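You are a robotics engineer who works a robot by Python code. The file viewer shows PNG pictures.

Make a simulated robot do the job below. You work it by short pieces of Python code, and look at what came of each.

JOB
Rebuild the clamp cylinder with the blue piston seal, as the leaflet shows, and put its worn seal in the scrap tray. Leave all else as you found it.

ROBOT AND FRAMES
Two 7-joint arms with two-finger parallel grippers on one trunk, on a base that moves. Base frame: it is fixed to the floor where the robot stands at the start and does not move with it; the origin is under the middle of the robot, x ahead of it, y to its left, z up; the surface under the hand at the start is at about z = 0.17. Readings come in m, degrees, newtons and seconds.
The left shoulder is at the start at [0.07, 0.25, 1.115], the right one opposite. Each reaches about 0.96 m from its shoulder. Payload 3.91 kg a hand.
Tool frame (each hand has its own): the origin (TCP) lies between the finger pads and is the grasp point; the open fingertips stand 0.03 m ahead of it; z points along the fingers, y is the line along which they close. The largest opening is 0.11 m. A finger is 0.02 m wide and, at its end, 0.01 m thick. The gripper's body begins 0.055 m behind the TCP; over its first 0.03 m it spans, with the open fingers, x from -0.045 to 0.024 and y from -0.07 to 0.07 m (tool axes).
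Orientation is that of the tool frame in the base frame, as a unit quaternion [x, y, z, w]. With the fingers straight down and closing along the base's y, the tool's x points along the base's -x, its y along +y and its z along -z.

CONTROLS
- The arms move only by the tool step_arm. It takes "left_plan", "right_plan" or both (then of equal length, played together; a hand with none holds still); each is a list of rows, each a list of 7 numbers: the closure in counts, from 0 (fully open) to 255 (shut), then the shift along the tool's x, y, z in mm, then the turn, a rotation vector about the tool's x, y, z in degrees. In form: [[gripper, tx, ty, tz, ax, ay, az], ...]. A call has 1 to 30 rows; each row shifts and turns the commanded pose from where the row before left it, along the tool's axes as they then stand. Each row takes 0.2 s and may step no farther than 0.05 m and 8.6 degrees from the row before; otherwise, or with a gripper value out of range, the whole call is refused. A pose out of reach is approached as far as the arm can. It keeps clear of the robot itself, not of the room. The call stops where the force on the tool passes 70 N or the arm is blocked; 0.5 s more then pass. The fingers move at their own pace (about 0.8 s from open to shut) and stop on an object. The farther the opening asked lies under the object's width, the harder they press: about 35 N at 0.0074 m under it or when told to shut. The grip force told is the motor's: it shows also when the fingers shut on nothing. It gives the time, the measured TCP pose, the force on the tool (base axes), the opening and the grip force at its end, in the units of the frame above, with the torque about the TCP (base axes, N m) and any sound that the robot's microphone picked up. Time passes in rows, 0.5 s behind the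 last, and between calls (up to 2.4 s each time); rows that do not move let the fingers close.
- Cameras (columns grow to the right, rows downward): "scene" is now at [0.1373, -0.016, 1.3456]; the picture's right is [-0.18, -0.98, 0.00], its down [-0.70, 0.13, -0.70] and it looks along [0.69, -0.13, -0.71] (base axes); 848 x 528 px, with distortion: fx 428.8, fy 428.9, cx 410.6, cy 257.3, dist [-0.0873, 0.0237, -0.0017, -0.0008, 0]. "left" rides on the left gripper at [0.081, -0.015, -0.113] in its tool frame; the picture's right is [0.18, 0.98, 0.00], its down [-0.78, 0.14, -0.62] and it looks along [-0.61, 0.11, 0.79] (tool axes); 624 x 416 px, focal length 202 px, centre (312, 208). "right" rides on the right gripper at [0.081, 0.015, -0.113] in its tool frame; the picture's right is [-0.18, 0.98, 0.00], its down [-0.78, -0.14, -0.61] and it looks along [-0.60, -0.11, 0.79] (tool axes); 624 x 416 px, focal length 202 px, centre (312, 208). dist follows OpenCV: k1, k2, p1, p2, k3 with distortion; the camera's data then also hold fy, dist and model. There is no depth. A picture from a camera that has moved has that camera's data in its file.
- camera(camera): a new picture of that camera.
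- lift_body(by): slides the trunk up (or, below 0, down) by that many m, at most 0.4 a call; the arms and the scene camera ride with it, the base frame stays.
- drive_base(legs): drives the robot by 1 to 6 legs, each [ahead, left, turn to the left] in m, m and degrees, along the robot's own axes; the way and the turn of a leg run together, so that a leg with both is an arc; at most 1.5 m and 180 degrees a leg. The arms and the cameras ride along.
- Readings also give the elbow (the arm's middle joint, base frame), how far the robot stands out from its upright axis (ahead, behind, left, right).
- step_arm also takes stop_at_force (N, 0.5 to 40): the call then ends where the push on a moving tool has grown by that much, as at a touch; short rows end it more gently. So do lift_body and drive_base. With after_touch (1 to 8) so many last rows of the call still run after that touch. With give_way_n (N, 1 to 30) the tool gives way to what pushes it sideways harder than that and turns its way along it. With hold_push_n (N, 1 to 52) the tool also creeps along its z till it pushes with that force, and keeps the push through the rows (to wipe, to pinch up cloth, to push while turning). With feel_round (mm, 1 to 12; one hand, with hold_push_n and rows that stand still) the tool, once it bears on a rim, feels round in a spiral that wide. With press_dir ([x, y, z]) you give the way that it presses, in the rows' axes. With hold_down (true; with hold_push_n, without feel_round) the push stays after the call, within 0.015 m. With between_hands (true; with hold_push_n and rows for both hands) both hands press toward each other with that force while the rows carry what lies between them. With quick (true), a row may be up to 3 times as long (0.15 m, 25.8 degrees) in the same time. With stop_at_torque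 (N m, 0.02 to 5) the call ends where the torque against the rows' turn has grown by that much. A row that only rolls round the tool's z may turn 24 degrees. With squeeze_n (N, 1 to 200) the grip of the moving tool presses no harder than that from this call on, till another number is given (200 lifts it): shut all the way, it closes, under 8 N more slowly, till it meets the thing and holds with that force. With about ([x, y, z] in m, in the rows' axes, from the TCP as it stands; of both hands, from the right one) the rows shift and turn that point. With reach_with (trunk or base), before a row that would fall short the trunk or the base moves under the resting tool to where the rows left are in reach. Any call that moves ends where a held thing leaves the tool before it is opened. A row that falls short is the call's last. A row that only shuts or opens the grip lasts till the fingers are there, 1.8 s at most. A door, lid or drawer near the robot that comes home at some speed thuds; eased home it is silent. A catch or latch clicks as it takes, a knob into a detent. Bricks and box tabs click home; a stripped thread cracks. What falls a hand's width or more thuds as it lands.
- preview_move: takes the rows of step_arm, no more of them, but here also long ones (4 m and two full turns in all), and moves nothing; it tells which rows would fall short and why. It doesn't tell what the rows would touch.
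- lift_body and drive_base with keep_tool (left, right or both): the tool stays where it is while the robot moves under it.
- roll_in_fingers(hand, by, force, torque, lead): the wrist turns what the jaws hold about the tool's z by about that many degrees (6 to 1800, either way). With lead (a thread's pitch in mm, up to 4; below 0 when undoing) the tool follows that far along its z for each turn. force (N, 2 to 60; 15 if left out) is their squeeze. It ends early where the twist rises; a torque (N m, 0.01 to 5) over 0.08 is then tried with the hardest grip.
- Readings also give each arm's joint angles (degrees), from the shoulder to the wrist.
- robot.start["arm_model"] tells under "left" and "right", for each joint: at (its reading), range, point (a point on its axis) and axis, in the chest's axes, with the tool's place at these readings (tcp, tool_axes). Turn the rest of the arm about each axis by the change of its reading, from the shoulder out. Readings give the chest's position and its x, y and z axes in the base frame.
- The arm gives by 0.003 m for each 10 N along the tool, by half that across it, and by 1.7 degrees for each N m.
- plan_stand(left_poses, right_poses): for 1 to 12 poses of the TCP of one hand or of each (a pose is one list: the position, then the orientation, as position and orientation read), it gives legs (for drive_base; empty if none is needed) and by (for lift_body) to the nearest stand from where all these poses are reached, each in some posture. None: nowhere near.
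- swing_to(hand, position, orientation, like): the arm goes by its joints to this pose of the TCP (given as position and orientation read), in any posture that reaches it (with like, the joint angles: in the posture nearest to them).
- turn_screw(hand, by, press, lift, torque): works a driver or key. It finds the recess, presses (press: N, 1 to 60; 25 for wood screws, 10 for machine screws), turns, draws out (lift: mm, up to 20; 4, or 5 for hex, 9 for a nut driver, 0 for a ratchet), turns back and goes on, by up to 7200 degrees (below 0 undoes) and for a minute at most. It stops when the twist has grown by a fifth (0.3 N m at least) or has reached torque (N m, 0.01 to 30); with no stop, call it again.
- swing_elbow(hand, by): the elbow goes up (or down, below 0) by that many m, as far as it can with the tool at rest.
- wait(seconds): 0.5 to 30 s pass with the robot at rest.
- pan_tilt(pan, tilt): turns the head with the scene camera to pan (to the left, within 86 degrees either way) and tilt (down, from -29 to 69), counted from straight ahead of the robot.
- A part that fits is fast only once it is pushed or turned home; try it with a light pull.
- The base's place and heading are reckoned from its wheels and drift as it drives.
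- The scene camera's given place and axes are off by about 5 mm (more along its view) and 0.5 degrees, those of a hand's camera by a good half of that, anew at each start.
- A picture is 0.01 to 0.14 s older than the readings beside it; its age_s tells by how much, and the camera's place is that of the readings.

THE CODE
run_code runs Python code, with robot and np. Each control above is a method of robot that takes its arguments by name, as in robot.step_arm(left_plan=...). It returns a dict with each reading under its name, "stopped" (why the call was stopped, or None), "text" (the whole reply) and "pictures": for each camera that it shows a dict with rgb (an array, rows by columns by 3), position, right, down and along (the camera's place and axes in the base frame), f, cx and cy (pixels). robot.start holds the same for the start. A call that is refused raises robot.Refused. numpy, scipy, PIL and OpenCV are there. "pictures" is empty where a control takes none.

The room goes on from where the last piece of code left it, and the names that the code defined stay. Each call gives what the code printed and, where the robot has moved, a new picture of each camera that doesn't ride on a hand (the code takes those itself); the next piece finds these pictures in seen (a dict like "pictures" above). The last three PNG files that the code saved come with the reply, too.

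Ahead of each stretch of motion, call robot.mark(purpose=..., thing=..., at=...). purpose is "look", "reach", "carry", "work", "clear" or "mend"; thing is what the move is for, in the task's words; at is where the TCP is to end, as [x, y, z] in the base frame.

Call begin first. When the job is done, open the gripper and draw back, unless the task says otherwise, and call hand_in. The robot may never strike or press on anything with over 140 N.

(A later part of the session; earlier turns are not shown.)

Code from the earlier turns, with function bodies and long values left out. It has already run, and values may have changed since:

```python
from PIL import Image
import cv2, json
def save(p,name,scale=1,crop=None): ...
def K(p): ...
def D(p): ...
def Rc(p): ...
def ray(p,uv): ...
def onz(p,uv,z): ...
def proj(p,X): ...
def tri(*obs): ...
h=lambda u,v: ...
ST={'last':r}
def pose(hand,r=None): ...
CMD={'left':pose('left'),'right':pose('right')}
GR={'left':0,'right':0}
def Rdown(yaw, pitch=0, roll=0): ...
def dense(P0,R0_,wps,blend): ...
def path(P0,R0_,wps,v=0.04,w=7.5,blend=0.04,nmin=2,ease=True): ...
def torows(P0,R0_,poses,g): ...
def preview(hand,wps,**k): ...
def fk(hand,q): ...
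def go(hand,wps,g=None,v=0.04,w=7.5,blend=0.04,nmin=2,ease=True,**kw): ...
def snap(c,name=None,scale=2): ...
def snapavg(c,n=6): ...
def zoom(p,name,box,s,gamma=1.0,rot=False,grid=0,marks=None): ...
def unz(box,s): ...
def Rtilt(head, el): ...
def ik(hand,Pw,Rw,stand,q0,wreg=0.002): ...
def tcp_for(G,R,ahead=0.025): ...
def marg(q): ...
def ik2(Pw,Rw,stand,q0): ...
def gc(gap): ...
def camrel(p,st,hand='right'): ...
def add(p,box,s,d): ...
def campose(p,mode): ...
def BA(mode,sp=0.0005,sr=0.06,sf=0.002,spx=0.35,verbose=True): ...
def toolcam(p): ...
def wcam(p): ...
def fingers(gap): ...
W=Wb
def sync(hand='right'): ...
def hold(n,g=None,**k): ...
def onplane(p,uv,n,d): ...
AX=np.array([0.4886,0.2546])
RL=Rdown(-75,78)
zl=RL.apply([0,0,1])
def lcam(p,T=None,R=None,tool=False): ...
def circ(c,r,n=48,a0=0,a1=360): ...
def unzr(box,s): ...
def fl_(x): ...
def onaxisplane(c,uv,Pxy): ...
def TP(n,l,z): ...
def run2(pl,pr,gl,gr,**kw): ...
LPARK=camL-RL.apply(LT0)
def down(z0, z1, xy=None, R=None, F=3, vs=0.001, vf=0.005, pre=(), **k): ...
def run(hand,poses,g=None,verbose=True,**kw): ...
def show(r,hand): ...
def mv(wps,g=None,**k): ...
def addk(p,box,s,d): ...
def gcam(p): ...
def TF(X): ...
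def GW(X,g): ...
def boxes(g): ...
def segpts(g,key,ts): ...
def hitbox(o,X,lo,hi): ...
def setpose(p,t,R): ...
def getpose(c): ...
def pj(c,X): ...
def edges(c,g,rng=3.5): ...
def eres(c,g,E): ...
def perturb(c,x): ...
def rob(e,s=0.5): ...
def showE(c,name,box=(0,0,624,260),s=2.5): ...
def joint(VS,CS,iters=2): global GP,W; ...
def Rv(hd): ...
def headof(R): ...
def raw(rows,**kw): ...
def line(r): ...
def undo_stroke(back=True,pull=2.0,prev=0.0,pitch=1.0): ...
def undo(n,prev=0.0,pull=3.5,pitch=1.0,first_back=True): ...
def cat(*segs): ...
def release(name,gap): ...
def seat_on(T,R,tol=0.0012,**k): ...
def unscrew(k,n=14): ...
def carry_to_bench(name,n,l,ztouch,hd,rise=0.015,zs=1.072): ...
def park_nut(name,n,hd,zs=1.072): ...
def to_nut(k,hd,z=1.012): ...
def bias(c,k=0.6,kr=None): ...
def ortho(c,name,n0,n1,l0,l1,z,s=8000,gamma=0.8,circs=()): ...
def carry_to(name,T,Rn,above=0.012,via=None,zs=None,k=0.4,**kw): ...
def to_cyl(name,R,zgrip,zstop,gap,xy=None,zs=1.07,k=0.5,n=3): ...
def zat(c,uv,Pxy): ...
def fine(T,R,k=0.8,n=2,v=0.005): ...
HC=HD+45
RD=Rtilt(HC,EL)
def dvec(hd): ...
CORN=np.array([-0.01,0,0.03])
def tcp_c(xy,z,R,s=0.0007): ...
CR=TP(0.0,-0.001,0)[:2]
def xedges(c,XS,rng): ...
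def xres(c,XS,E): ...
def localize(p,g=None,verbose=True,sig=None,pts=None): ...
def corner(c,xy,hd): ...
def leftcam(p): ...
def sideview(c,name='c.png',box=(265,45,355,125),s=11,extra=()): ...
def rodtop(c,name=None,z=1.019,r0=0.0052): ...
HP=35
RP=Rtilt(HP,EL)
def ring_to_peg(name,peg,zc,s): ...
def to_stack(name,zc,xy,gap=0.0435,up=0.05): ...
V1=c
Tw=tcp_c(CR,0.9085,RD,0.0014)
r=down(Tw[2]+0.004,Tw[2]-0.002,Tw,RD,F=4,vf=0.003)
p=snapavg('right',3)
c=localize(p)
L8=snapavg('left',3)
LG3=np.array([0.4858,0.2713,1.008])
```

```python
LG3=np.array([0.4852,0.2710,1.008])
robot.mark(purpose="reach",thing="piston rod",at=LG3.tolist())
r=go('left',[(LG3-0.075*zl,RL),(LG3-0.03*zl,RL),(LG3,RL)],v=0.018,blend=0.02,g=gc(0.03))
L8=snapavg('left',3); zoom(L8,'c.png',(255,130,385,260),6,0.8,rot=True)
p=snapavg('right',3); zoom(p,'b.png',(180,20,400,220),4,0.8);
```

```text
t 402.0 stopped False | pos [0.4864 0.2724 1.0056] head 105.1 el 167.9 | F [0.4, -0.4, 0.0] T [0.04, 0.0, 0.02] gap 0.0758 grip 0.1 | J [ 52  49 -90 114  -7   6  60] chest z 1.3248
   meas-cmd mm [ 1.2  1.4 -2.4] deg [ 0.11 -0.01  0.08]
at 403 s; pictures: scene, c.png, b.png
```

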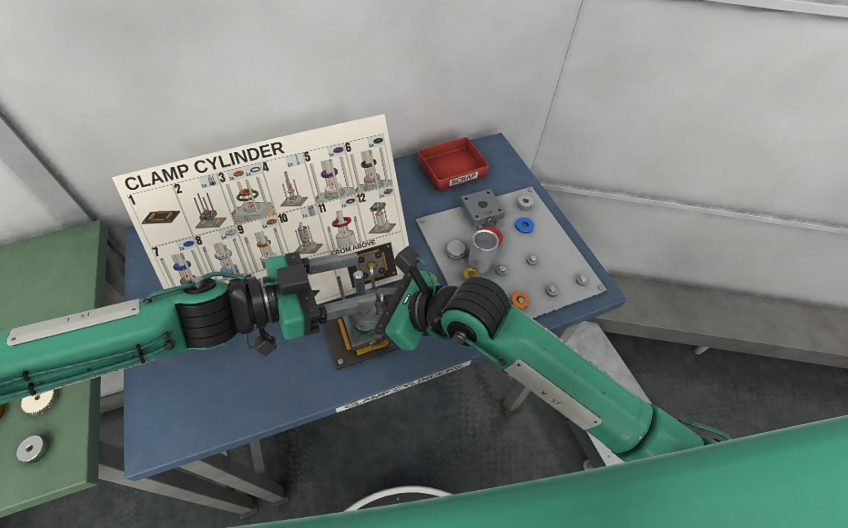

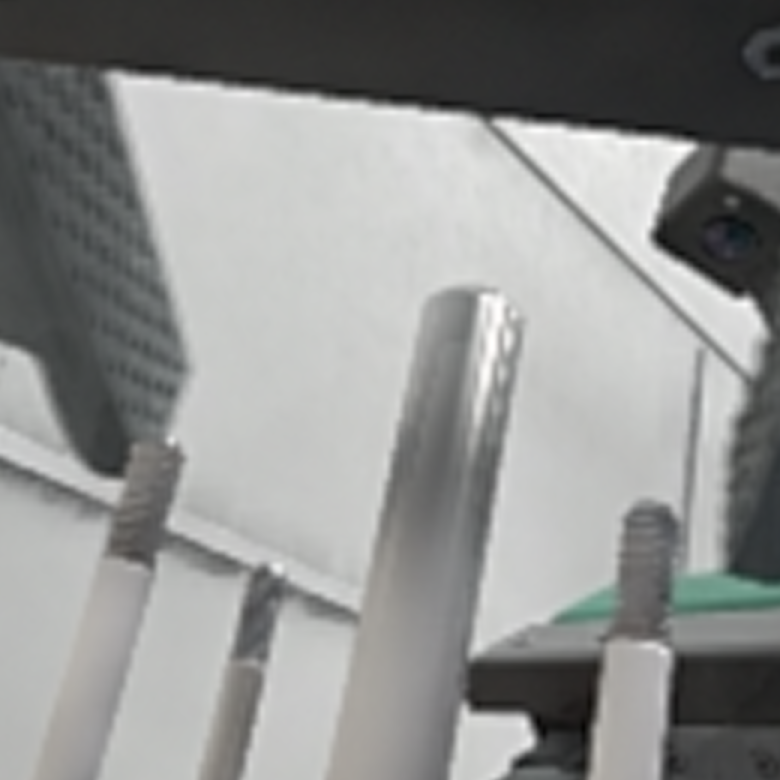

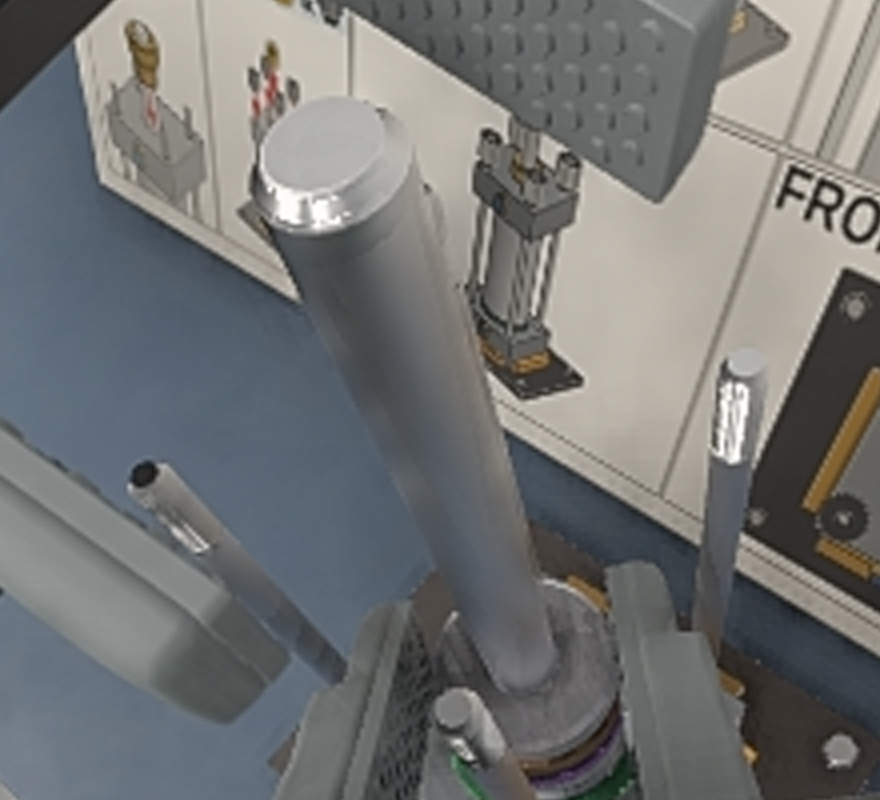

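```python
u=unzr((255,130,385,260),6); cT=lcam(L8,tool=True)
A=onplane(cT,u(391,450),[0,0,1],0.019);Bq=onplane(cT,u(499,466),[0,0,1],0.019); m=1000*(A+Bq)/2; print(m,1000*np.linalg.norm(A-Bq))
dy=float(np.clip(m[1],-2.5,2.5))
r=robot.step_arm(left_plan=[[gc(0.03),0,dy,0,0,0,0],[gc(0.02),0,0,0,0,0,0],[255,0,0,0,0,0,0]],squeeze_n=35); ST['last']=r; GR['left']=255; CMD['left']=(CMD['left'][0]+RL.apply([0,dy/1000,0]),RL); show(r,'left'); show(r,'right')
robot.mark(purpose="work",thing="grey washer",at=tcp_c(CR,0.925,RD).tolist())
r=hold(1,squeeze_n=35,verbose=False)
r=mv([(tcp_c(CR,0.925,RD,0.0014),RD)],v=0.002,stop_at_force=22); show(r,'left')
p=snapavg('right',3); c=localize(p); print(corner(c,CR,HC)); zoom(p,'b.png',(240,120,390,230),6,0.7)
L8=snapavg('left',3); zoom(L8,'c.png',(235,0,395,130),6,0.8,rot=True);
```

```text
[ 6.4923 -1.3905 19.    ] 13.516722189016434
t 405.6 stopped False | pos [0.4848 0.2722 1.0078] head 105.0 el 168.1 | F [-0.3, 0.4, 2.2] T [0.04, -0.05, 0.03] gap 0.013 grip 35.2 | J [ 51  49 -89 114  -7   6  60] chest z 1.3249
t 405.6 stopped False | pos [0.4795 0.238  0.9352] head 57.0 el 34.6 | F [0.2, 1.2, -0.5] T [0.03, -0.01, 0.0] gap 0.0364 grip 13.2 | J [   8   23  -41  117 -147   51  -11] chest z 1.3249
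t 408.5 stopped False | pos [0.4798 0.2371 0.9508] head 56.8 el 34.8 | F [0.7, 0.0, -0.8] T [0.02, -0.02, 0.03] gap 0.0359 grip 33.6 | J [   9   23  -41  119 -148   54  -10] chest z 1.3248
   >> heard: pop
   meas-cmd mm [ 0.5 -1.9  0.4] deg [ 0.06 -0.25 -0.3 ]
t 408.5 stopped False | pos [0.4848 0.2722 1.0078] head 104.9 el 168.3 | F [-0.4, 1.3, 4.0] T [-0.02, 0.0, 0.01] gap 0.013 grip 35.3 | J [ 51  49 -89 114  -7   6  60] chest z 1.3248
   >> heard: pop
loc 128 n 120 mad 0.11 tcp [0.4784 0.2385 0.9495] true-read [-1.4  1.4 -1.3] sd [0.4 0.5 0.4]
corner s 0.5 left 0.4 z 924.1
at 408 s; pictures: scene, b.png, c.png
```

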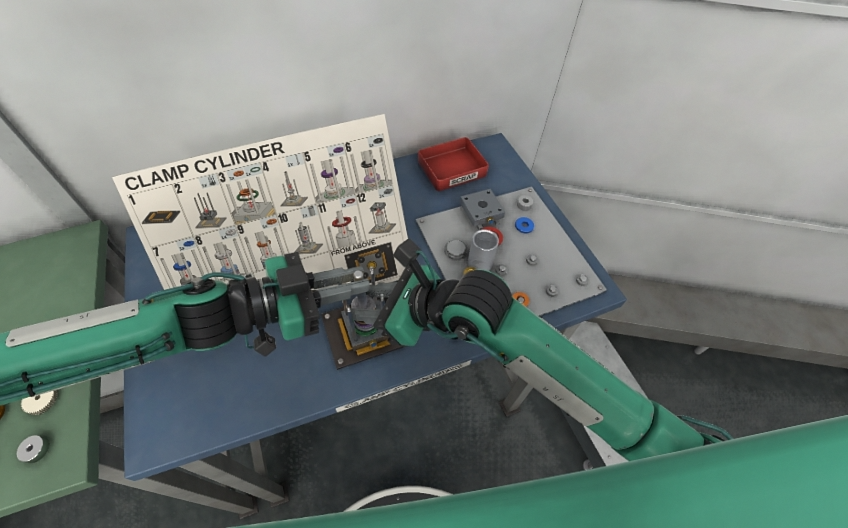

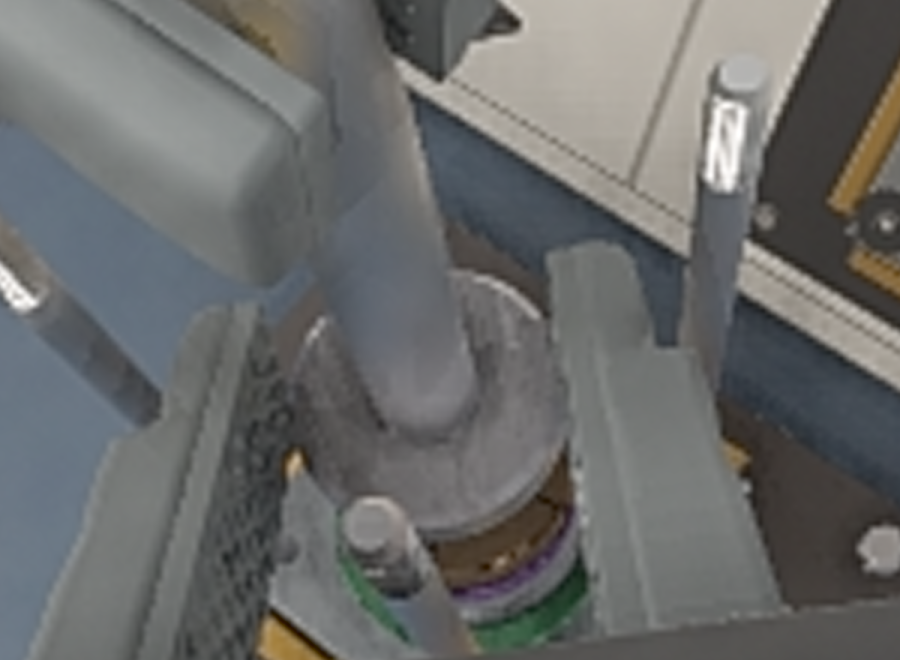

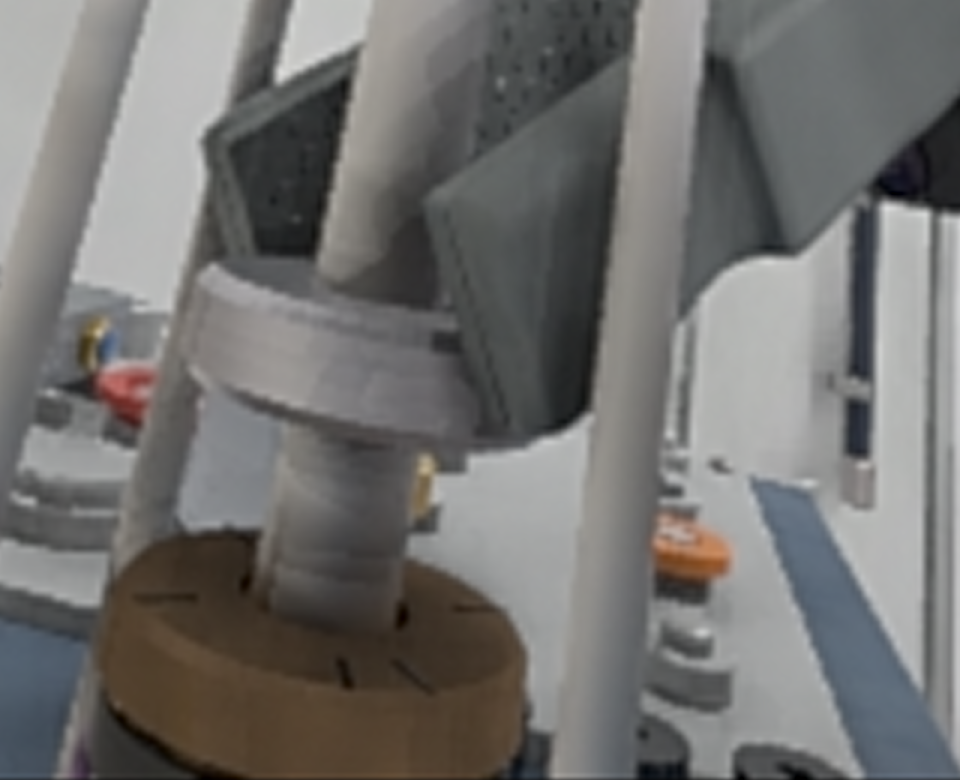

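```python
bias(c,0.5)
def left_back():
    robot.mark(purpose="clear",thing="piston rod",at=LPARK.tolist())
    pl=[CMD['left']]+path(*CMD['left'],[(CMD['left'][0]-0.075*zl,RL),(LPARK,RL)],v=0.022,blend=0.02)
    gl=[gc(0.03) if np.linalg.norm(P_[:2]-AX)<0.07 else 0 for P_,_ in pl]
    return run('left',pl,gl)
r=left_back()
robot.mark(purpose="carry",thing="grey washer",at=tcp_c(CR,1.036,RD).tolist())
r=mv([(tcp_c(CR,0.96,RD,0.0012),RD)],v=0.005,stop_at_force=3)
p=snapavg('right',3); c=localize(p); print(bias(c,0.5),corner(c,CR,HC))
L8=snapavg('left',3); zoom(L8,'c.png',(255,25,365,185),6,0.8,rot=True);
```

```text
t 410.8 stopped False | pos [0.4673 0.3885 0.9885] head 105.0 el 168.1 | F [-0.6, -0.2, 0.1] T [-0.02, 0.01, -0.02] gap 0.1096 grip 0.1 | J [ 44  63 -84 113  -5  21  54] chest z 1.3248
   meas-cmd mm [-0.   0.3  0. ] deg [-0.09  0.14  0.04]
t 413.2 stopped False | pos [0.4803 0.2387 0.9861] head 57.0 el 34.8 | F [0.9, 0.2, 0.0] T [-0.02, 0.0, 0.0] gap 0.0359 grip 33.7 | J [  11   22  -40  122 -147   59   -7] chest z 1.3248
   meas-cmd mm [ 1.1 -0.1  0.7] deg [ 0.14 -0.09 -0.1 ]
loc 130 n 124 mad 0.06 tcp [0.4792 0.2384 0.9858] true-read [-1.1 -0.3 -0.3] sd [0.5 0.5 0.5]
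[-0.06 -0.43  0.38  0.14 -0.02 -0.1 ] corner s 0.9 left -0.2 z 960.4
at 413 s; pictures: scene, c.png
```

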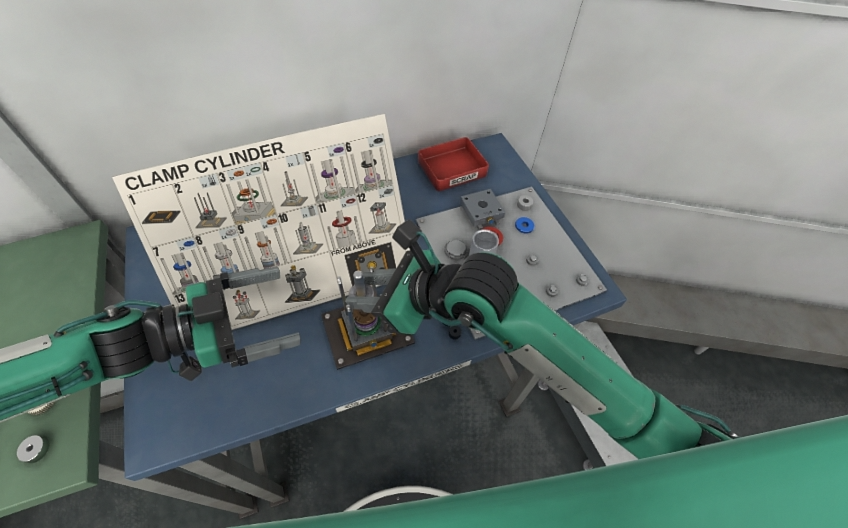

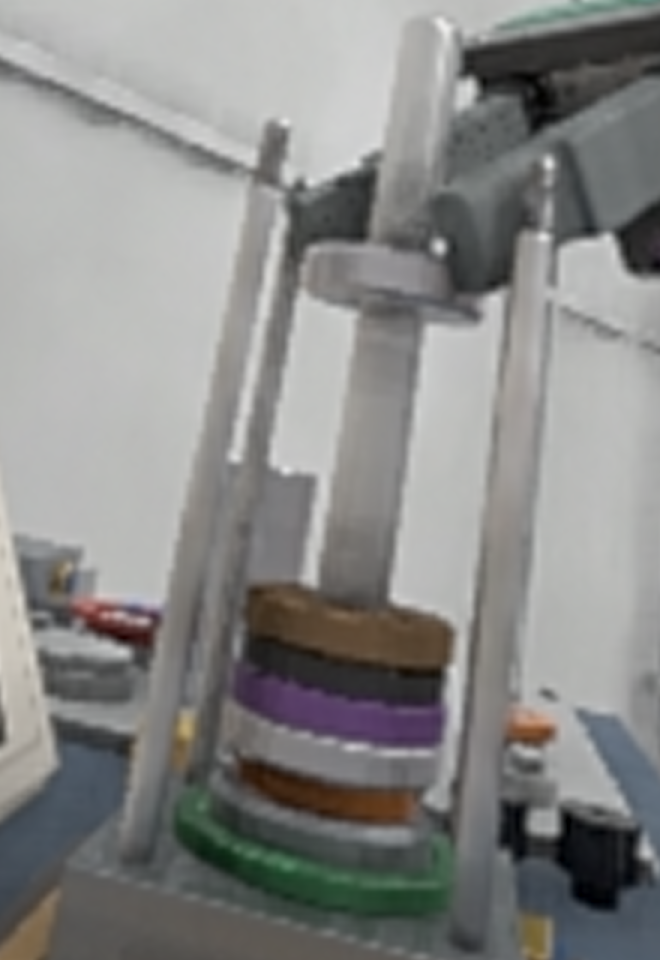

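```python
r=mv([(tcp_c(CR,1.037,RD,0.0012),RD)],v=0.005,stop_at_force=3)
p=snapavg('right',4); c=localize(p); V2=c; print(bias(c,0.4),corner(c,CR,HC))
def handortho(p,name,h,s=14000,half=0.025,circs=(),R=None):
    # the plane that is level for the nominal tilt, h above the fingers' lower corner; up in the picture = ahead
    R=RD if R is None else R; up=R.inv().apply([0,0,1]); d=R.apply([0,0,1]); d=np.r_[d[:2],0]/np.linalg.norm(d[:2]); fw=R.inv().apply(d); lf=np.cross(up,fw)
    a=np.arange(half,-half,-1/s); A,Lm=np.meshgrid(a,a,indexing='ij'); X=CORN+h*up+A[...,None]*fw+Lm[...,None]*lf; uv,_=pj(toolcam(p),X)
    o=cv2.remap(p['f32'],uv[...,0].astype(np.float32),uv[...,1].astype(np.float32),cv2.INTER_CUBIC); o=(255*np.clip(o/255,0,1)**0.8).astype(np.uint8)
    for f_,l_,rr in circs: cv2.circle(o,(int((half-l_)*s*16),int((half-f_)*s*16)),int(rr*s*16),(255,0,255),1,cv2.LINE_AA,4)
    if name: Image.fromarray(o).save(name)
    return o
handortho(p,'a.png',0.0065,circs=[(-0.0014,0,0.019),(-0.0014,0,0.0075)])
L8=snapavg('left',3); zoom(L8,'c.png',(255,130,345,210),8,0.8,rot=True);
```

```text
t 417.2 stopped False | pos [0.4785 0.2384 1.0619] head 57.0 el 34.8 | F [-0.4, 0.0, -0.7] T [-0.02, -0.02, 0.02] gap 0.0359 grip 33.8 | J [  17   21  -38  129 -145   70   -2] chest z 1.3248
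   meas-cmd mm [-0.7 -0.4 -0.5] deg [ 0.14 -0.09 -0.1 ]
loc 132 n 62 mad 0.05 tcp [0.4783 0.2388 1.0619] true-read [-0.2  0.4  0. ] sd [0.7 0.7 1. ]
[-0.96 -0.04 -0.46  0.17 -0.06 -0.09] corner s 0.7 left 0.8 z 1036.6
at 417 s; pictures: scene, a.png, c.png
```

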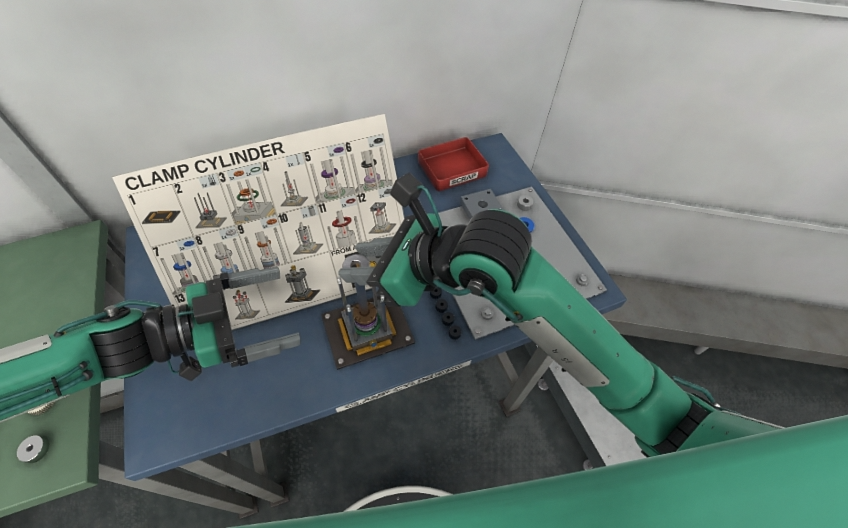

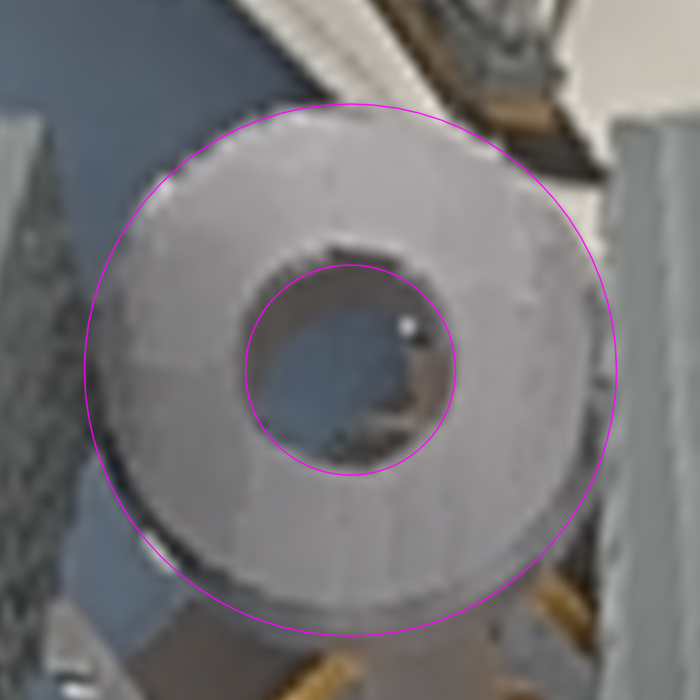

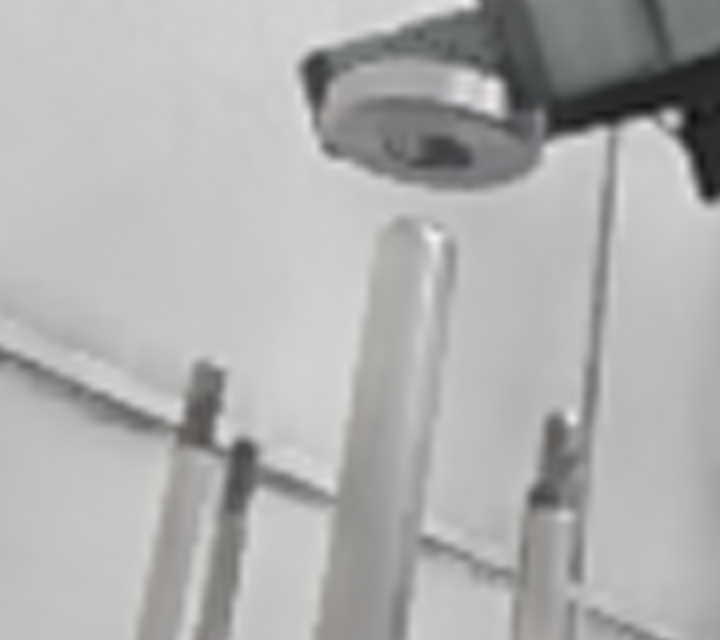

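```python
c,T=ring_to_peg('grey washer','p1',0.8547,0.0005)
r=down(T[2]+0.005,T[2]-0.003,T,RP,F=2.5,vs=0.0008)
p=snapavg('right',3); c=localize(p); print(corner(c,W['p1'],HP)); zoom(c,'b.png',(220,110,420,230),5,0.7);
```

```text
loc 134 n 340 mad 0.18 tcp [0.4705 0.0253 0.9018] true-read [-0.2  0.5 -0.1] sd [0.3 0.3 0.2]
[ 0.87 -1.66  1.67 -0.19 -0.17  0.02] corner s 0.3 left -2.0 z 876.4
true-target mm/deg [-0.57 -1.01  0.94  0.21 -0.21 -0.1 ]
corner s -0.4 left -0.5 z 863.7
t 423.8 stopped True | pos [0.4704 0.0286 0.8811] head 35.1 el 35.2 | F [0.0, 0.1, 0.4] T [0.0, 0.02, 0.01] gap 0.0359 grip 33.8 | J [ -14   36  -19  119 -147   36   -8] chest z 1.3253
   >> stopped in row 9 (right hand): the force on the tool changed by as much as was asked; the commanded pose now lies on the row's line, as far along as the tool got
   meas-cmd mm [0.8 1.7 0. ] deg [-0.21  0.14  0.07]
loc 136 n 239 mad 0.16 tcp [0.47   0.0274 0.8825] true-read [-0.4 -1.2  1.4] sd [0.5 0.3 0.5]
corner s 1.0 left 0.2 z 857.0
at 424 s; pictures: scene, b.png
```

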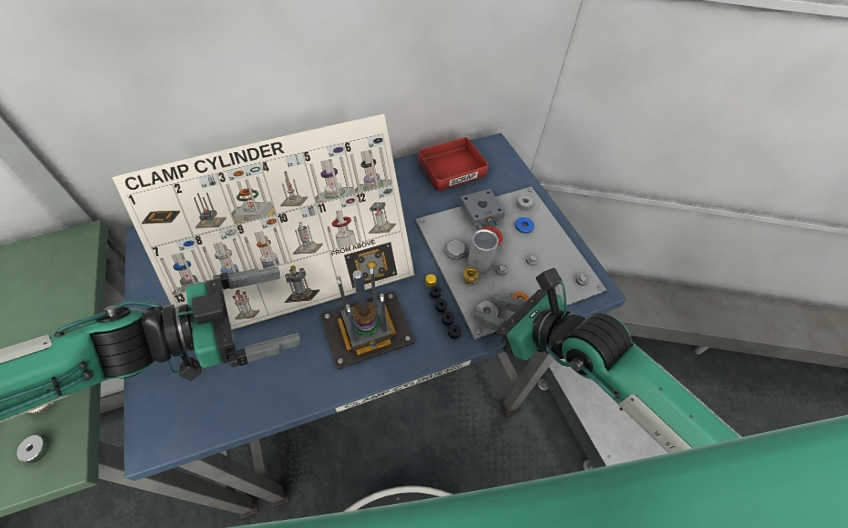

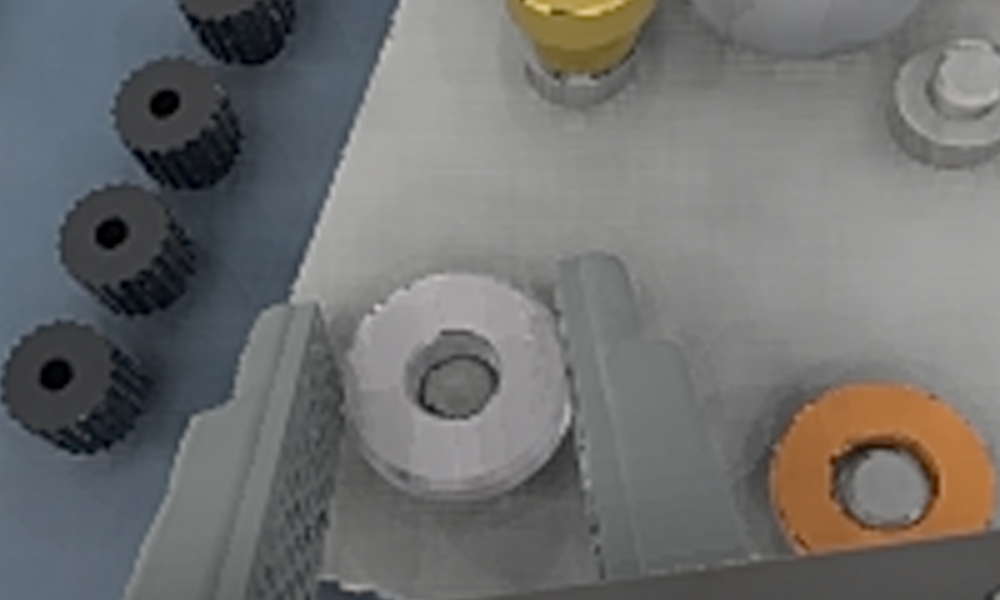

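```python
import inspect
print(bias(c,0.5))
c=release('grey washer',0.0435); print(corner(c,W['p1'],HP))
p=snapavg('right',3)
handortho(p,'a.png',0.003,half=0.03,R=RP)
Image.fromarray(p['rgb']).save('b.png')
cl=sideview(c)
```

```text
[ 0.39  0.47  1.36 -0.15  0.22 -0.  ]
loc 137 n 238 mad 0.16 tcp [0.4699 0.0269 0.8828] true-read [-0.7 -0.7  1.2] sd [0.5 0.3 0.5]
corner s 0.5 left -0.2 z 857.2
left shift [ 0.01 -0.07]
at 424 s; pictures: scene, a.png, b.png, c.png
```

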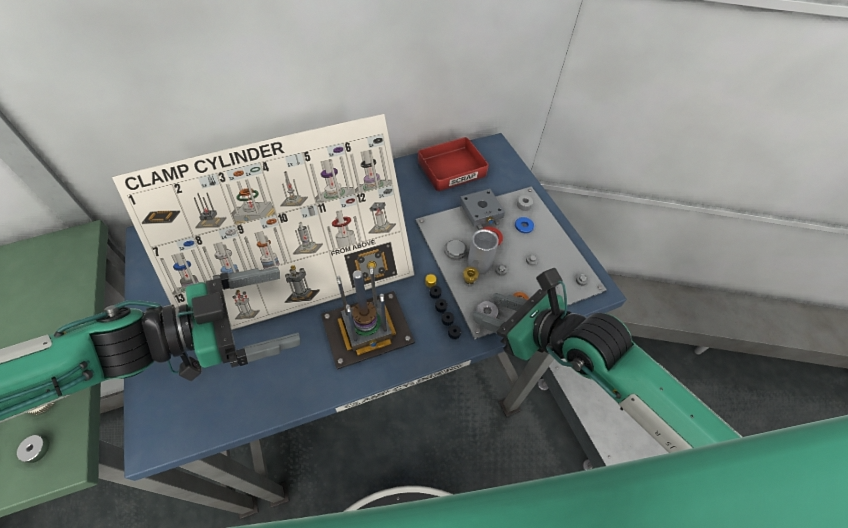

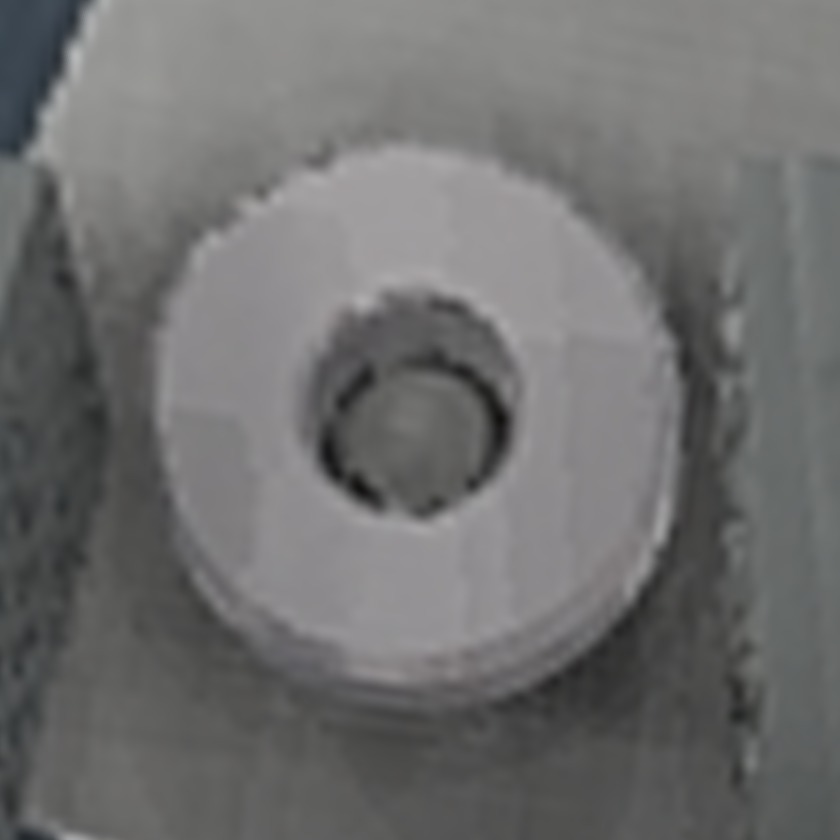

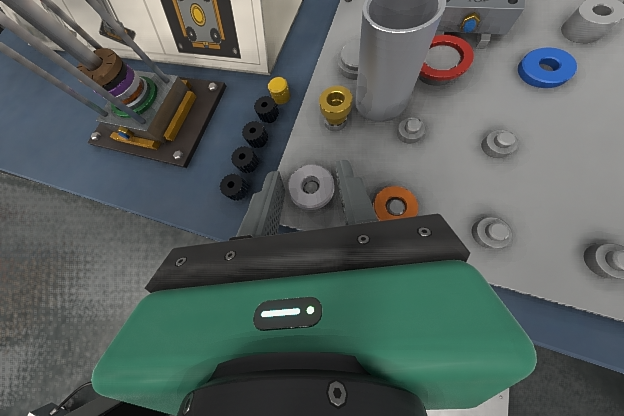

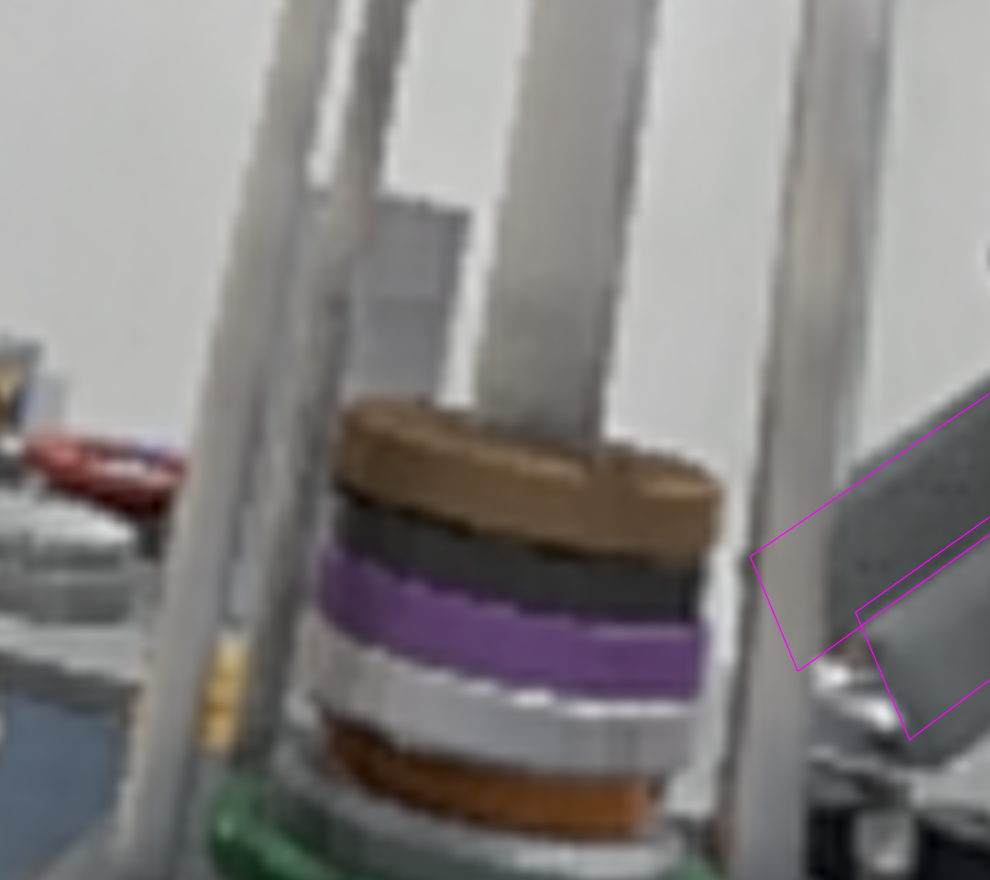

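```python
p=snapavg('right',6); c=localize(p); cW=c
print(W['blue'],TF(np.r_[W['blue'][:2],0]))
zoom(p,'a.png',(505,30,595,105),10,0.8)
ps=snapavg('scene',6)
zoom(ps,'b.png',(150,230,290,320),7,0.9)
zoom(ps,'c.png',(490,190,560,250),14,0.9)
import os; print([f for f in os.listdir('.') if f.endswith('.png')], os.getcwd())
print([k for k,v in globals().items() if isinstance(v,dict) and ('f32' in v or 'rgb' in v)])
```

```text
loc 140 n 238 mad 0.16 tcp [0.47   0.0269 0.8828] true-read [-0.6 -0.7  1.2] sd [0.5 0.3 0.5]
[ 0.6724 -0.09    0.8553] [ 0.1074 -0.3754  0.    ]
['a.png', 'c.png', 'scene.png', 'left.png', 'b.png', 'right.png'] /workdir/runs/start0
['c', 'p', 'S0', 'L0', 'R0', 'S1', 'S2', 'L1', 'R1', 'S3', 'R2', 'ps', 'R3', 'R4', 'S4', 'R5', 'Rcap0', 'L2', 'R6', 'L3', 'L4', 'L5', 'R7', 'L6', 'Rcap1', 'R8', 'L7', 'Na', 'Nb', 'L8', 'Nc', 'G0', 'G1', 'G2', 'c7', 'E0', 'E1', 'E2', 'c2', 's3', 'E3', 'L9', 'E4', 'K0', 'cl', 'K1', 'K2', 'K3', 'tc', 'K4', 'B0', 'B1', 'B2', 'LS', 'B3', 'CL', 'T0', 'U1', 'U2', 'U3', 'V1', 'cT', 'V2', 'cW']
at 424 s; pictures: a.png, b.png, c.png
```

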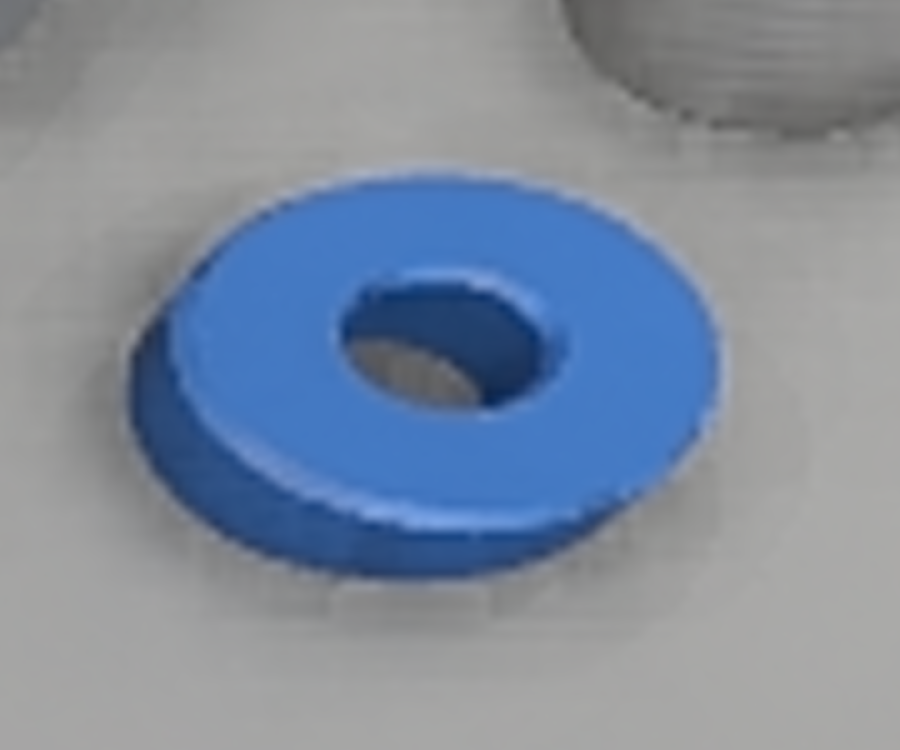

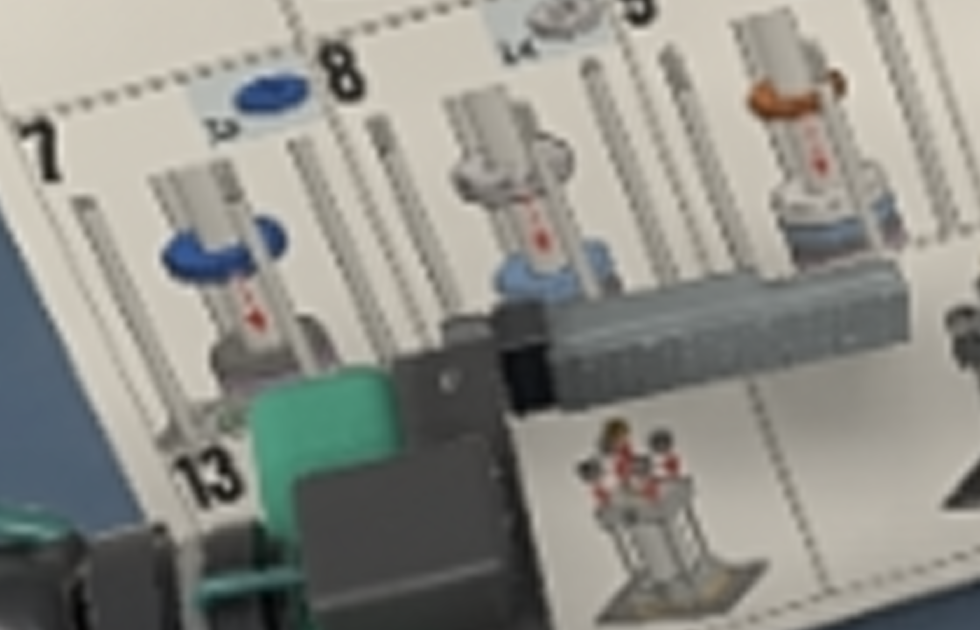

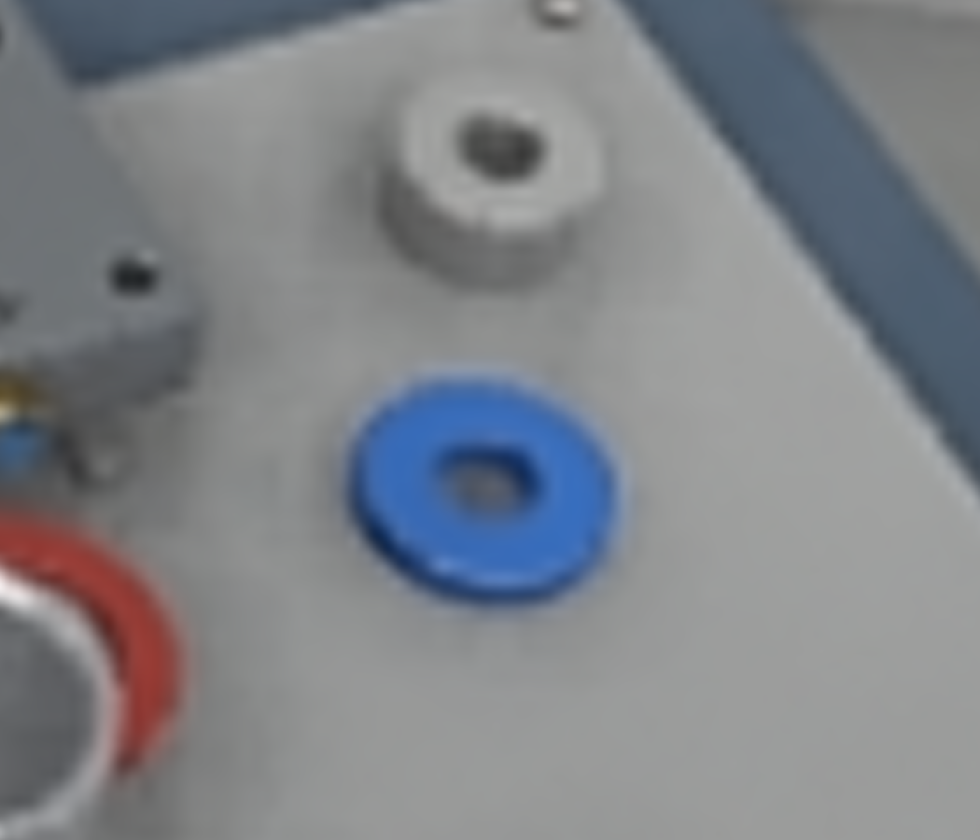

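```python
c=to_stack('worn seal',0.9005,CR)
handortho(c,'a.png',0.0065,half=0.04)
cl=sideview(c)
print(line(ST['last']) if False else '')
```

```text
loc 142 n 165 mad 0.07 tcp [0.4482 0.1929 0.9251] true-read [ 0.7 -0.3 -0.1] sd [0.4 0.4 0.3]
[-0.48  1.23 -0.81 -0.31 -0.02 -0.  ] corner s -54.3 left 1.0 z 899.6
true-target mm/deg [-1.22  1.21 -1.52 -0.26 -0.01  0.05]
corner s -18.7 left 1.6 z 898.9
left shift [-0.21 -0.24]
at 428 s; pictures: scene, a.png, c.png
```

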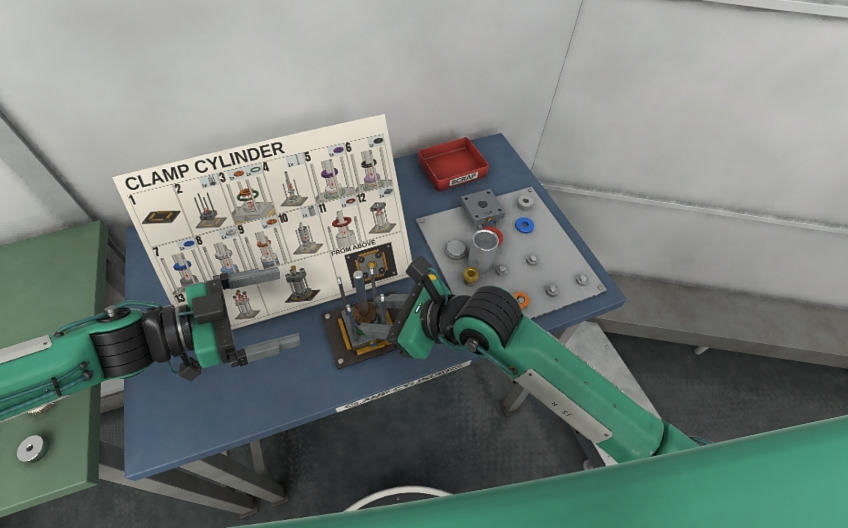

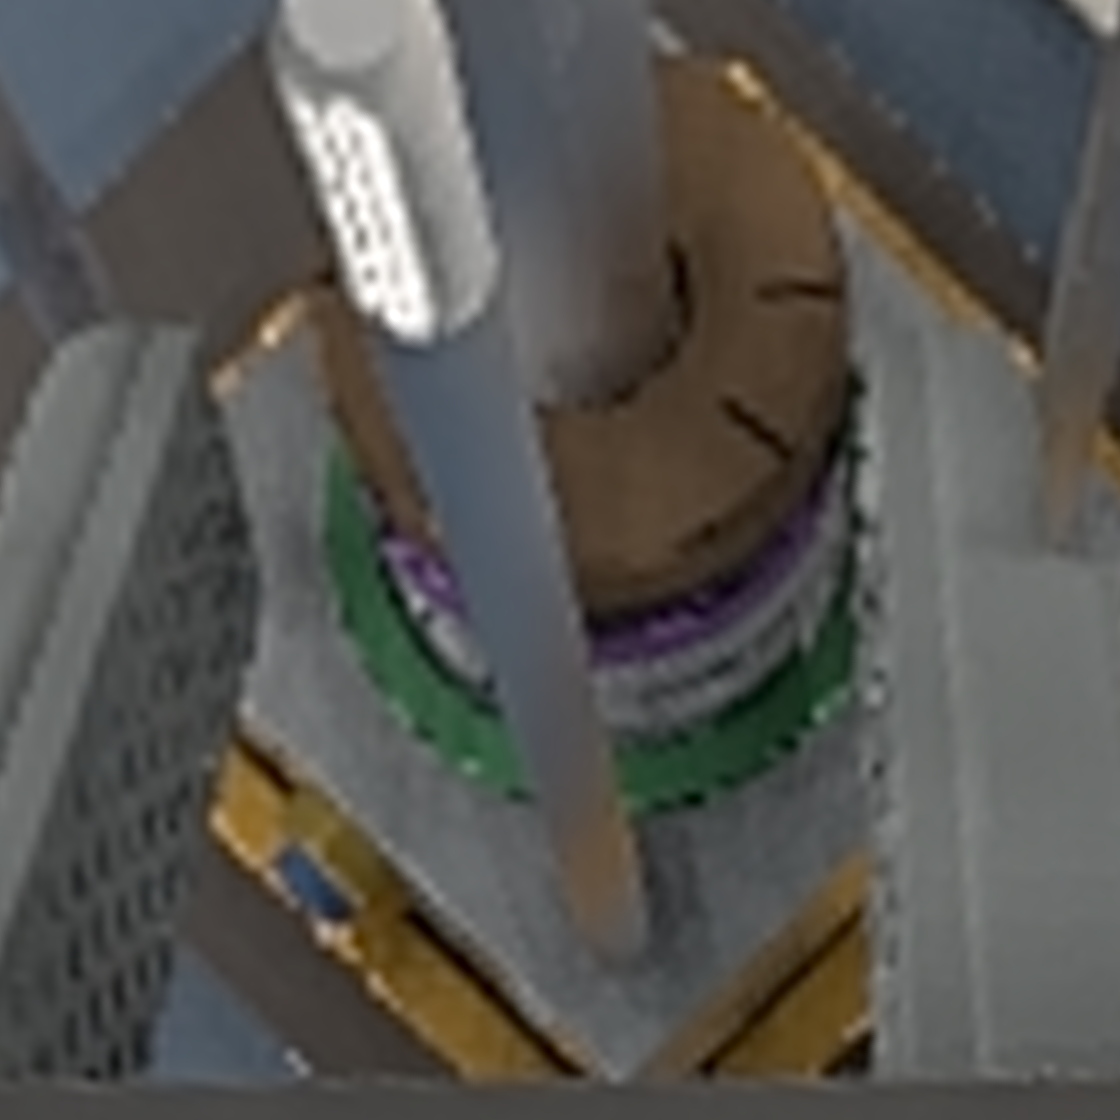

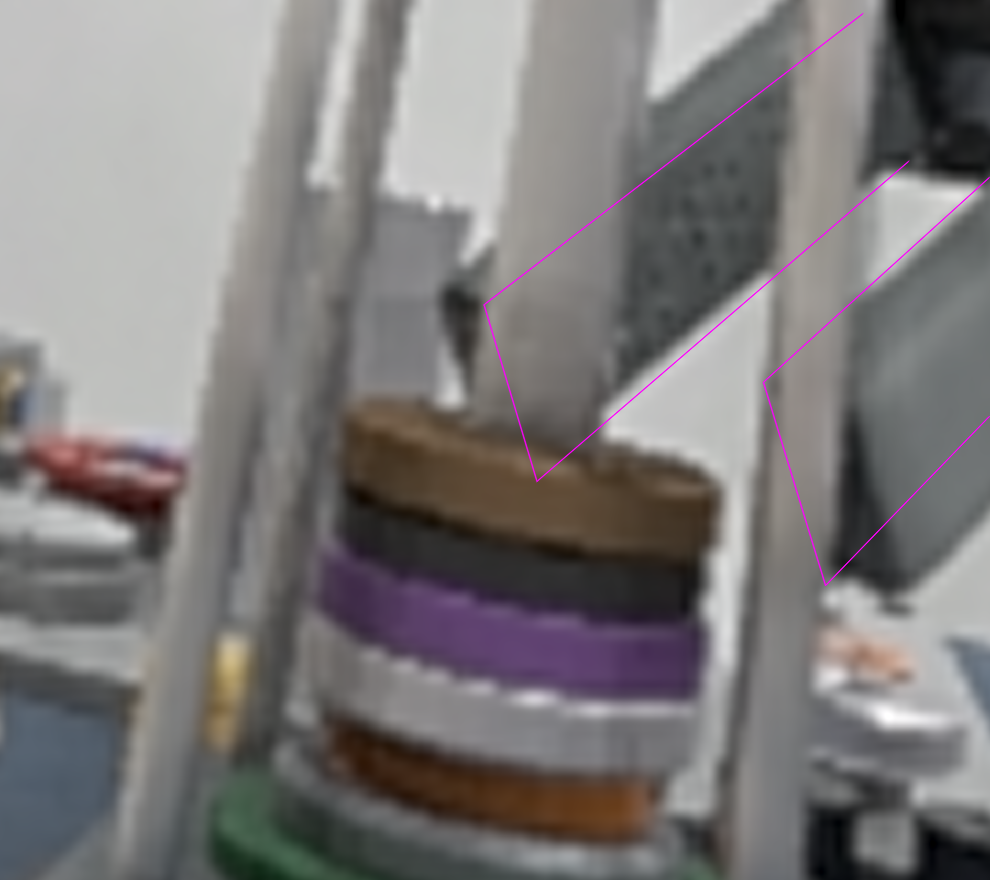

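```python
T=tcp_c(CR,0.9005,RD,0.0009)
r=mv([(tcp_c(CR,0.9005,RD,-0.014),RD),(T,RD)],v=0.005,blend=0.002,stop_at_force=5)
p=snapavg('right',3); c=localize(p); print(corner(c,CR,HC))
handortho(c,'a.png',0.0065,half=0.035)
cl=sideview(c)
```

```text
t 429.9 stopped False | pos [0.4805 0.2382 0.9254] head 57.3 el 34.9 | F [-0.3, 0.4, -0.2] T [-0.01, 0.02, 0.03] gap 0.0431 grip 0.1 | J [   6   21  -39  116 -147   52  -15] chest z 1.326
   meas-cmd mm [ 1.4 -0.4 -0.5] deg [ 0.03 -0.1   0.16]
loc 145 n 111 mad 0.09 tcp [0.4795 0.2388 0.9252] true-read [-1.   0.6 -0.2] sd [0.4 0.4 0.4]
corner s 1.4 left -0.1 z 899.9
left shift [-0.28  0.2 ]
at 430 s; pictures: scene, a.png, c.png
```

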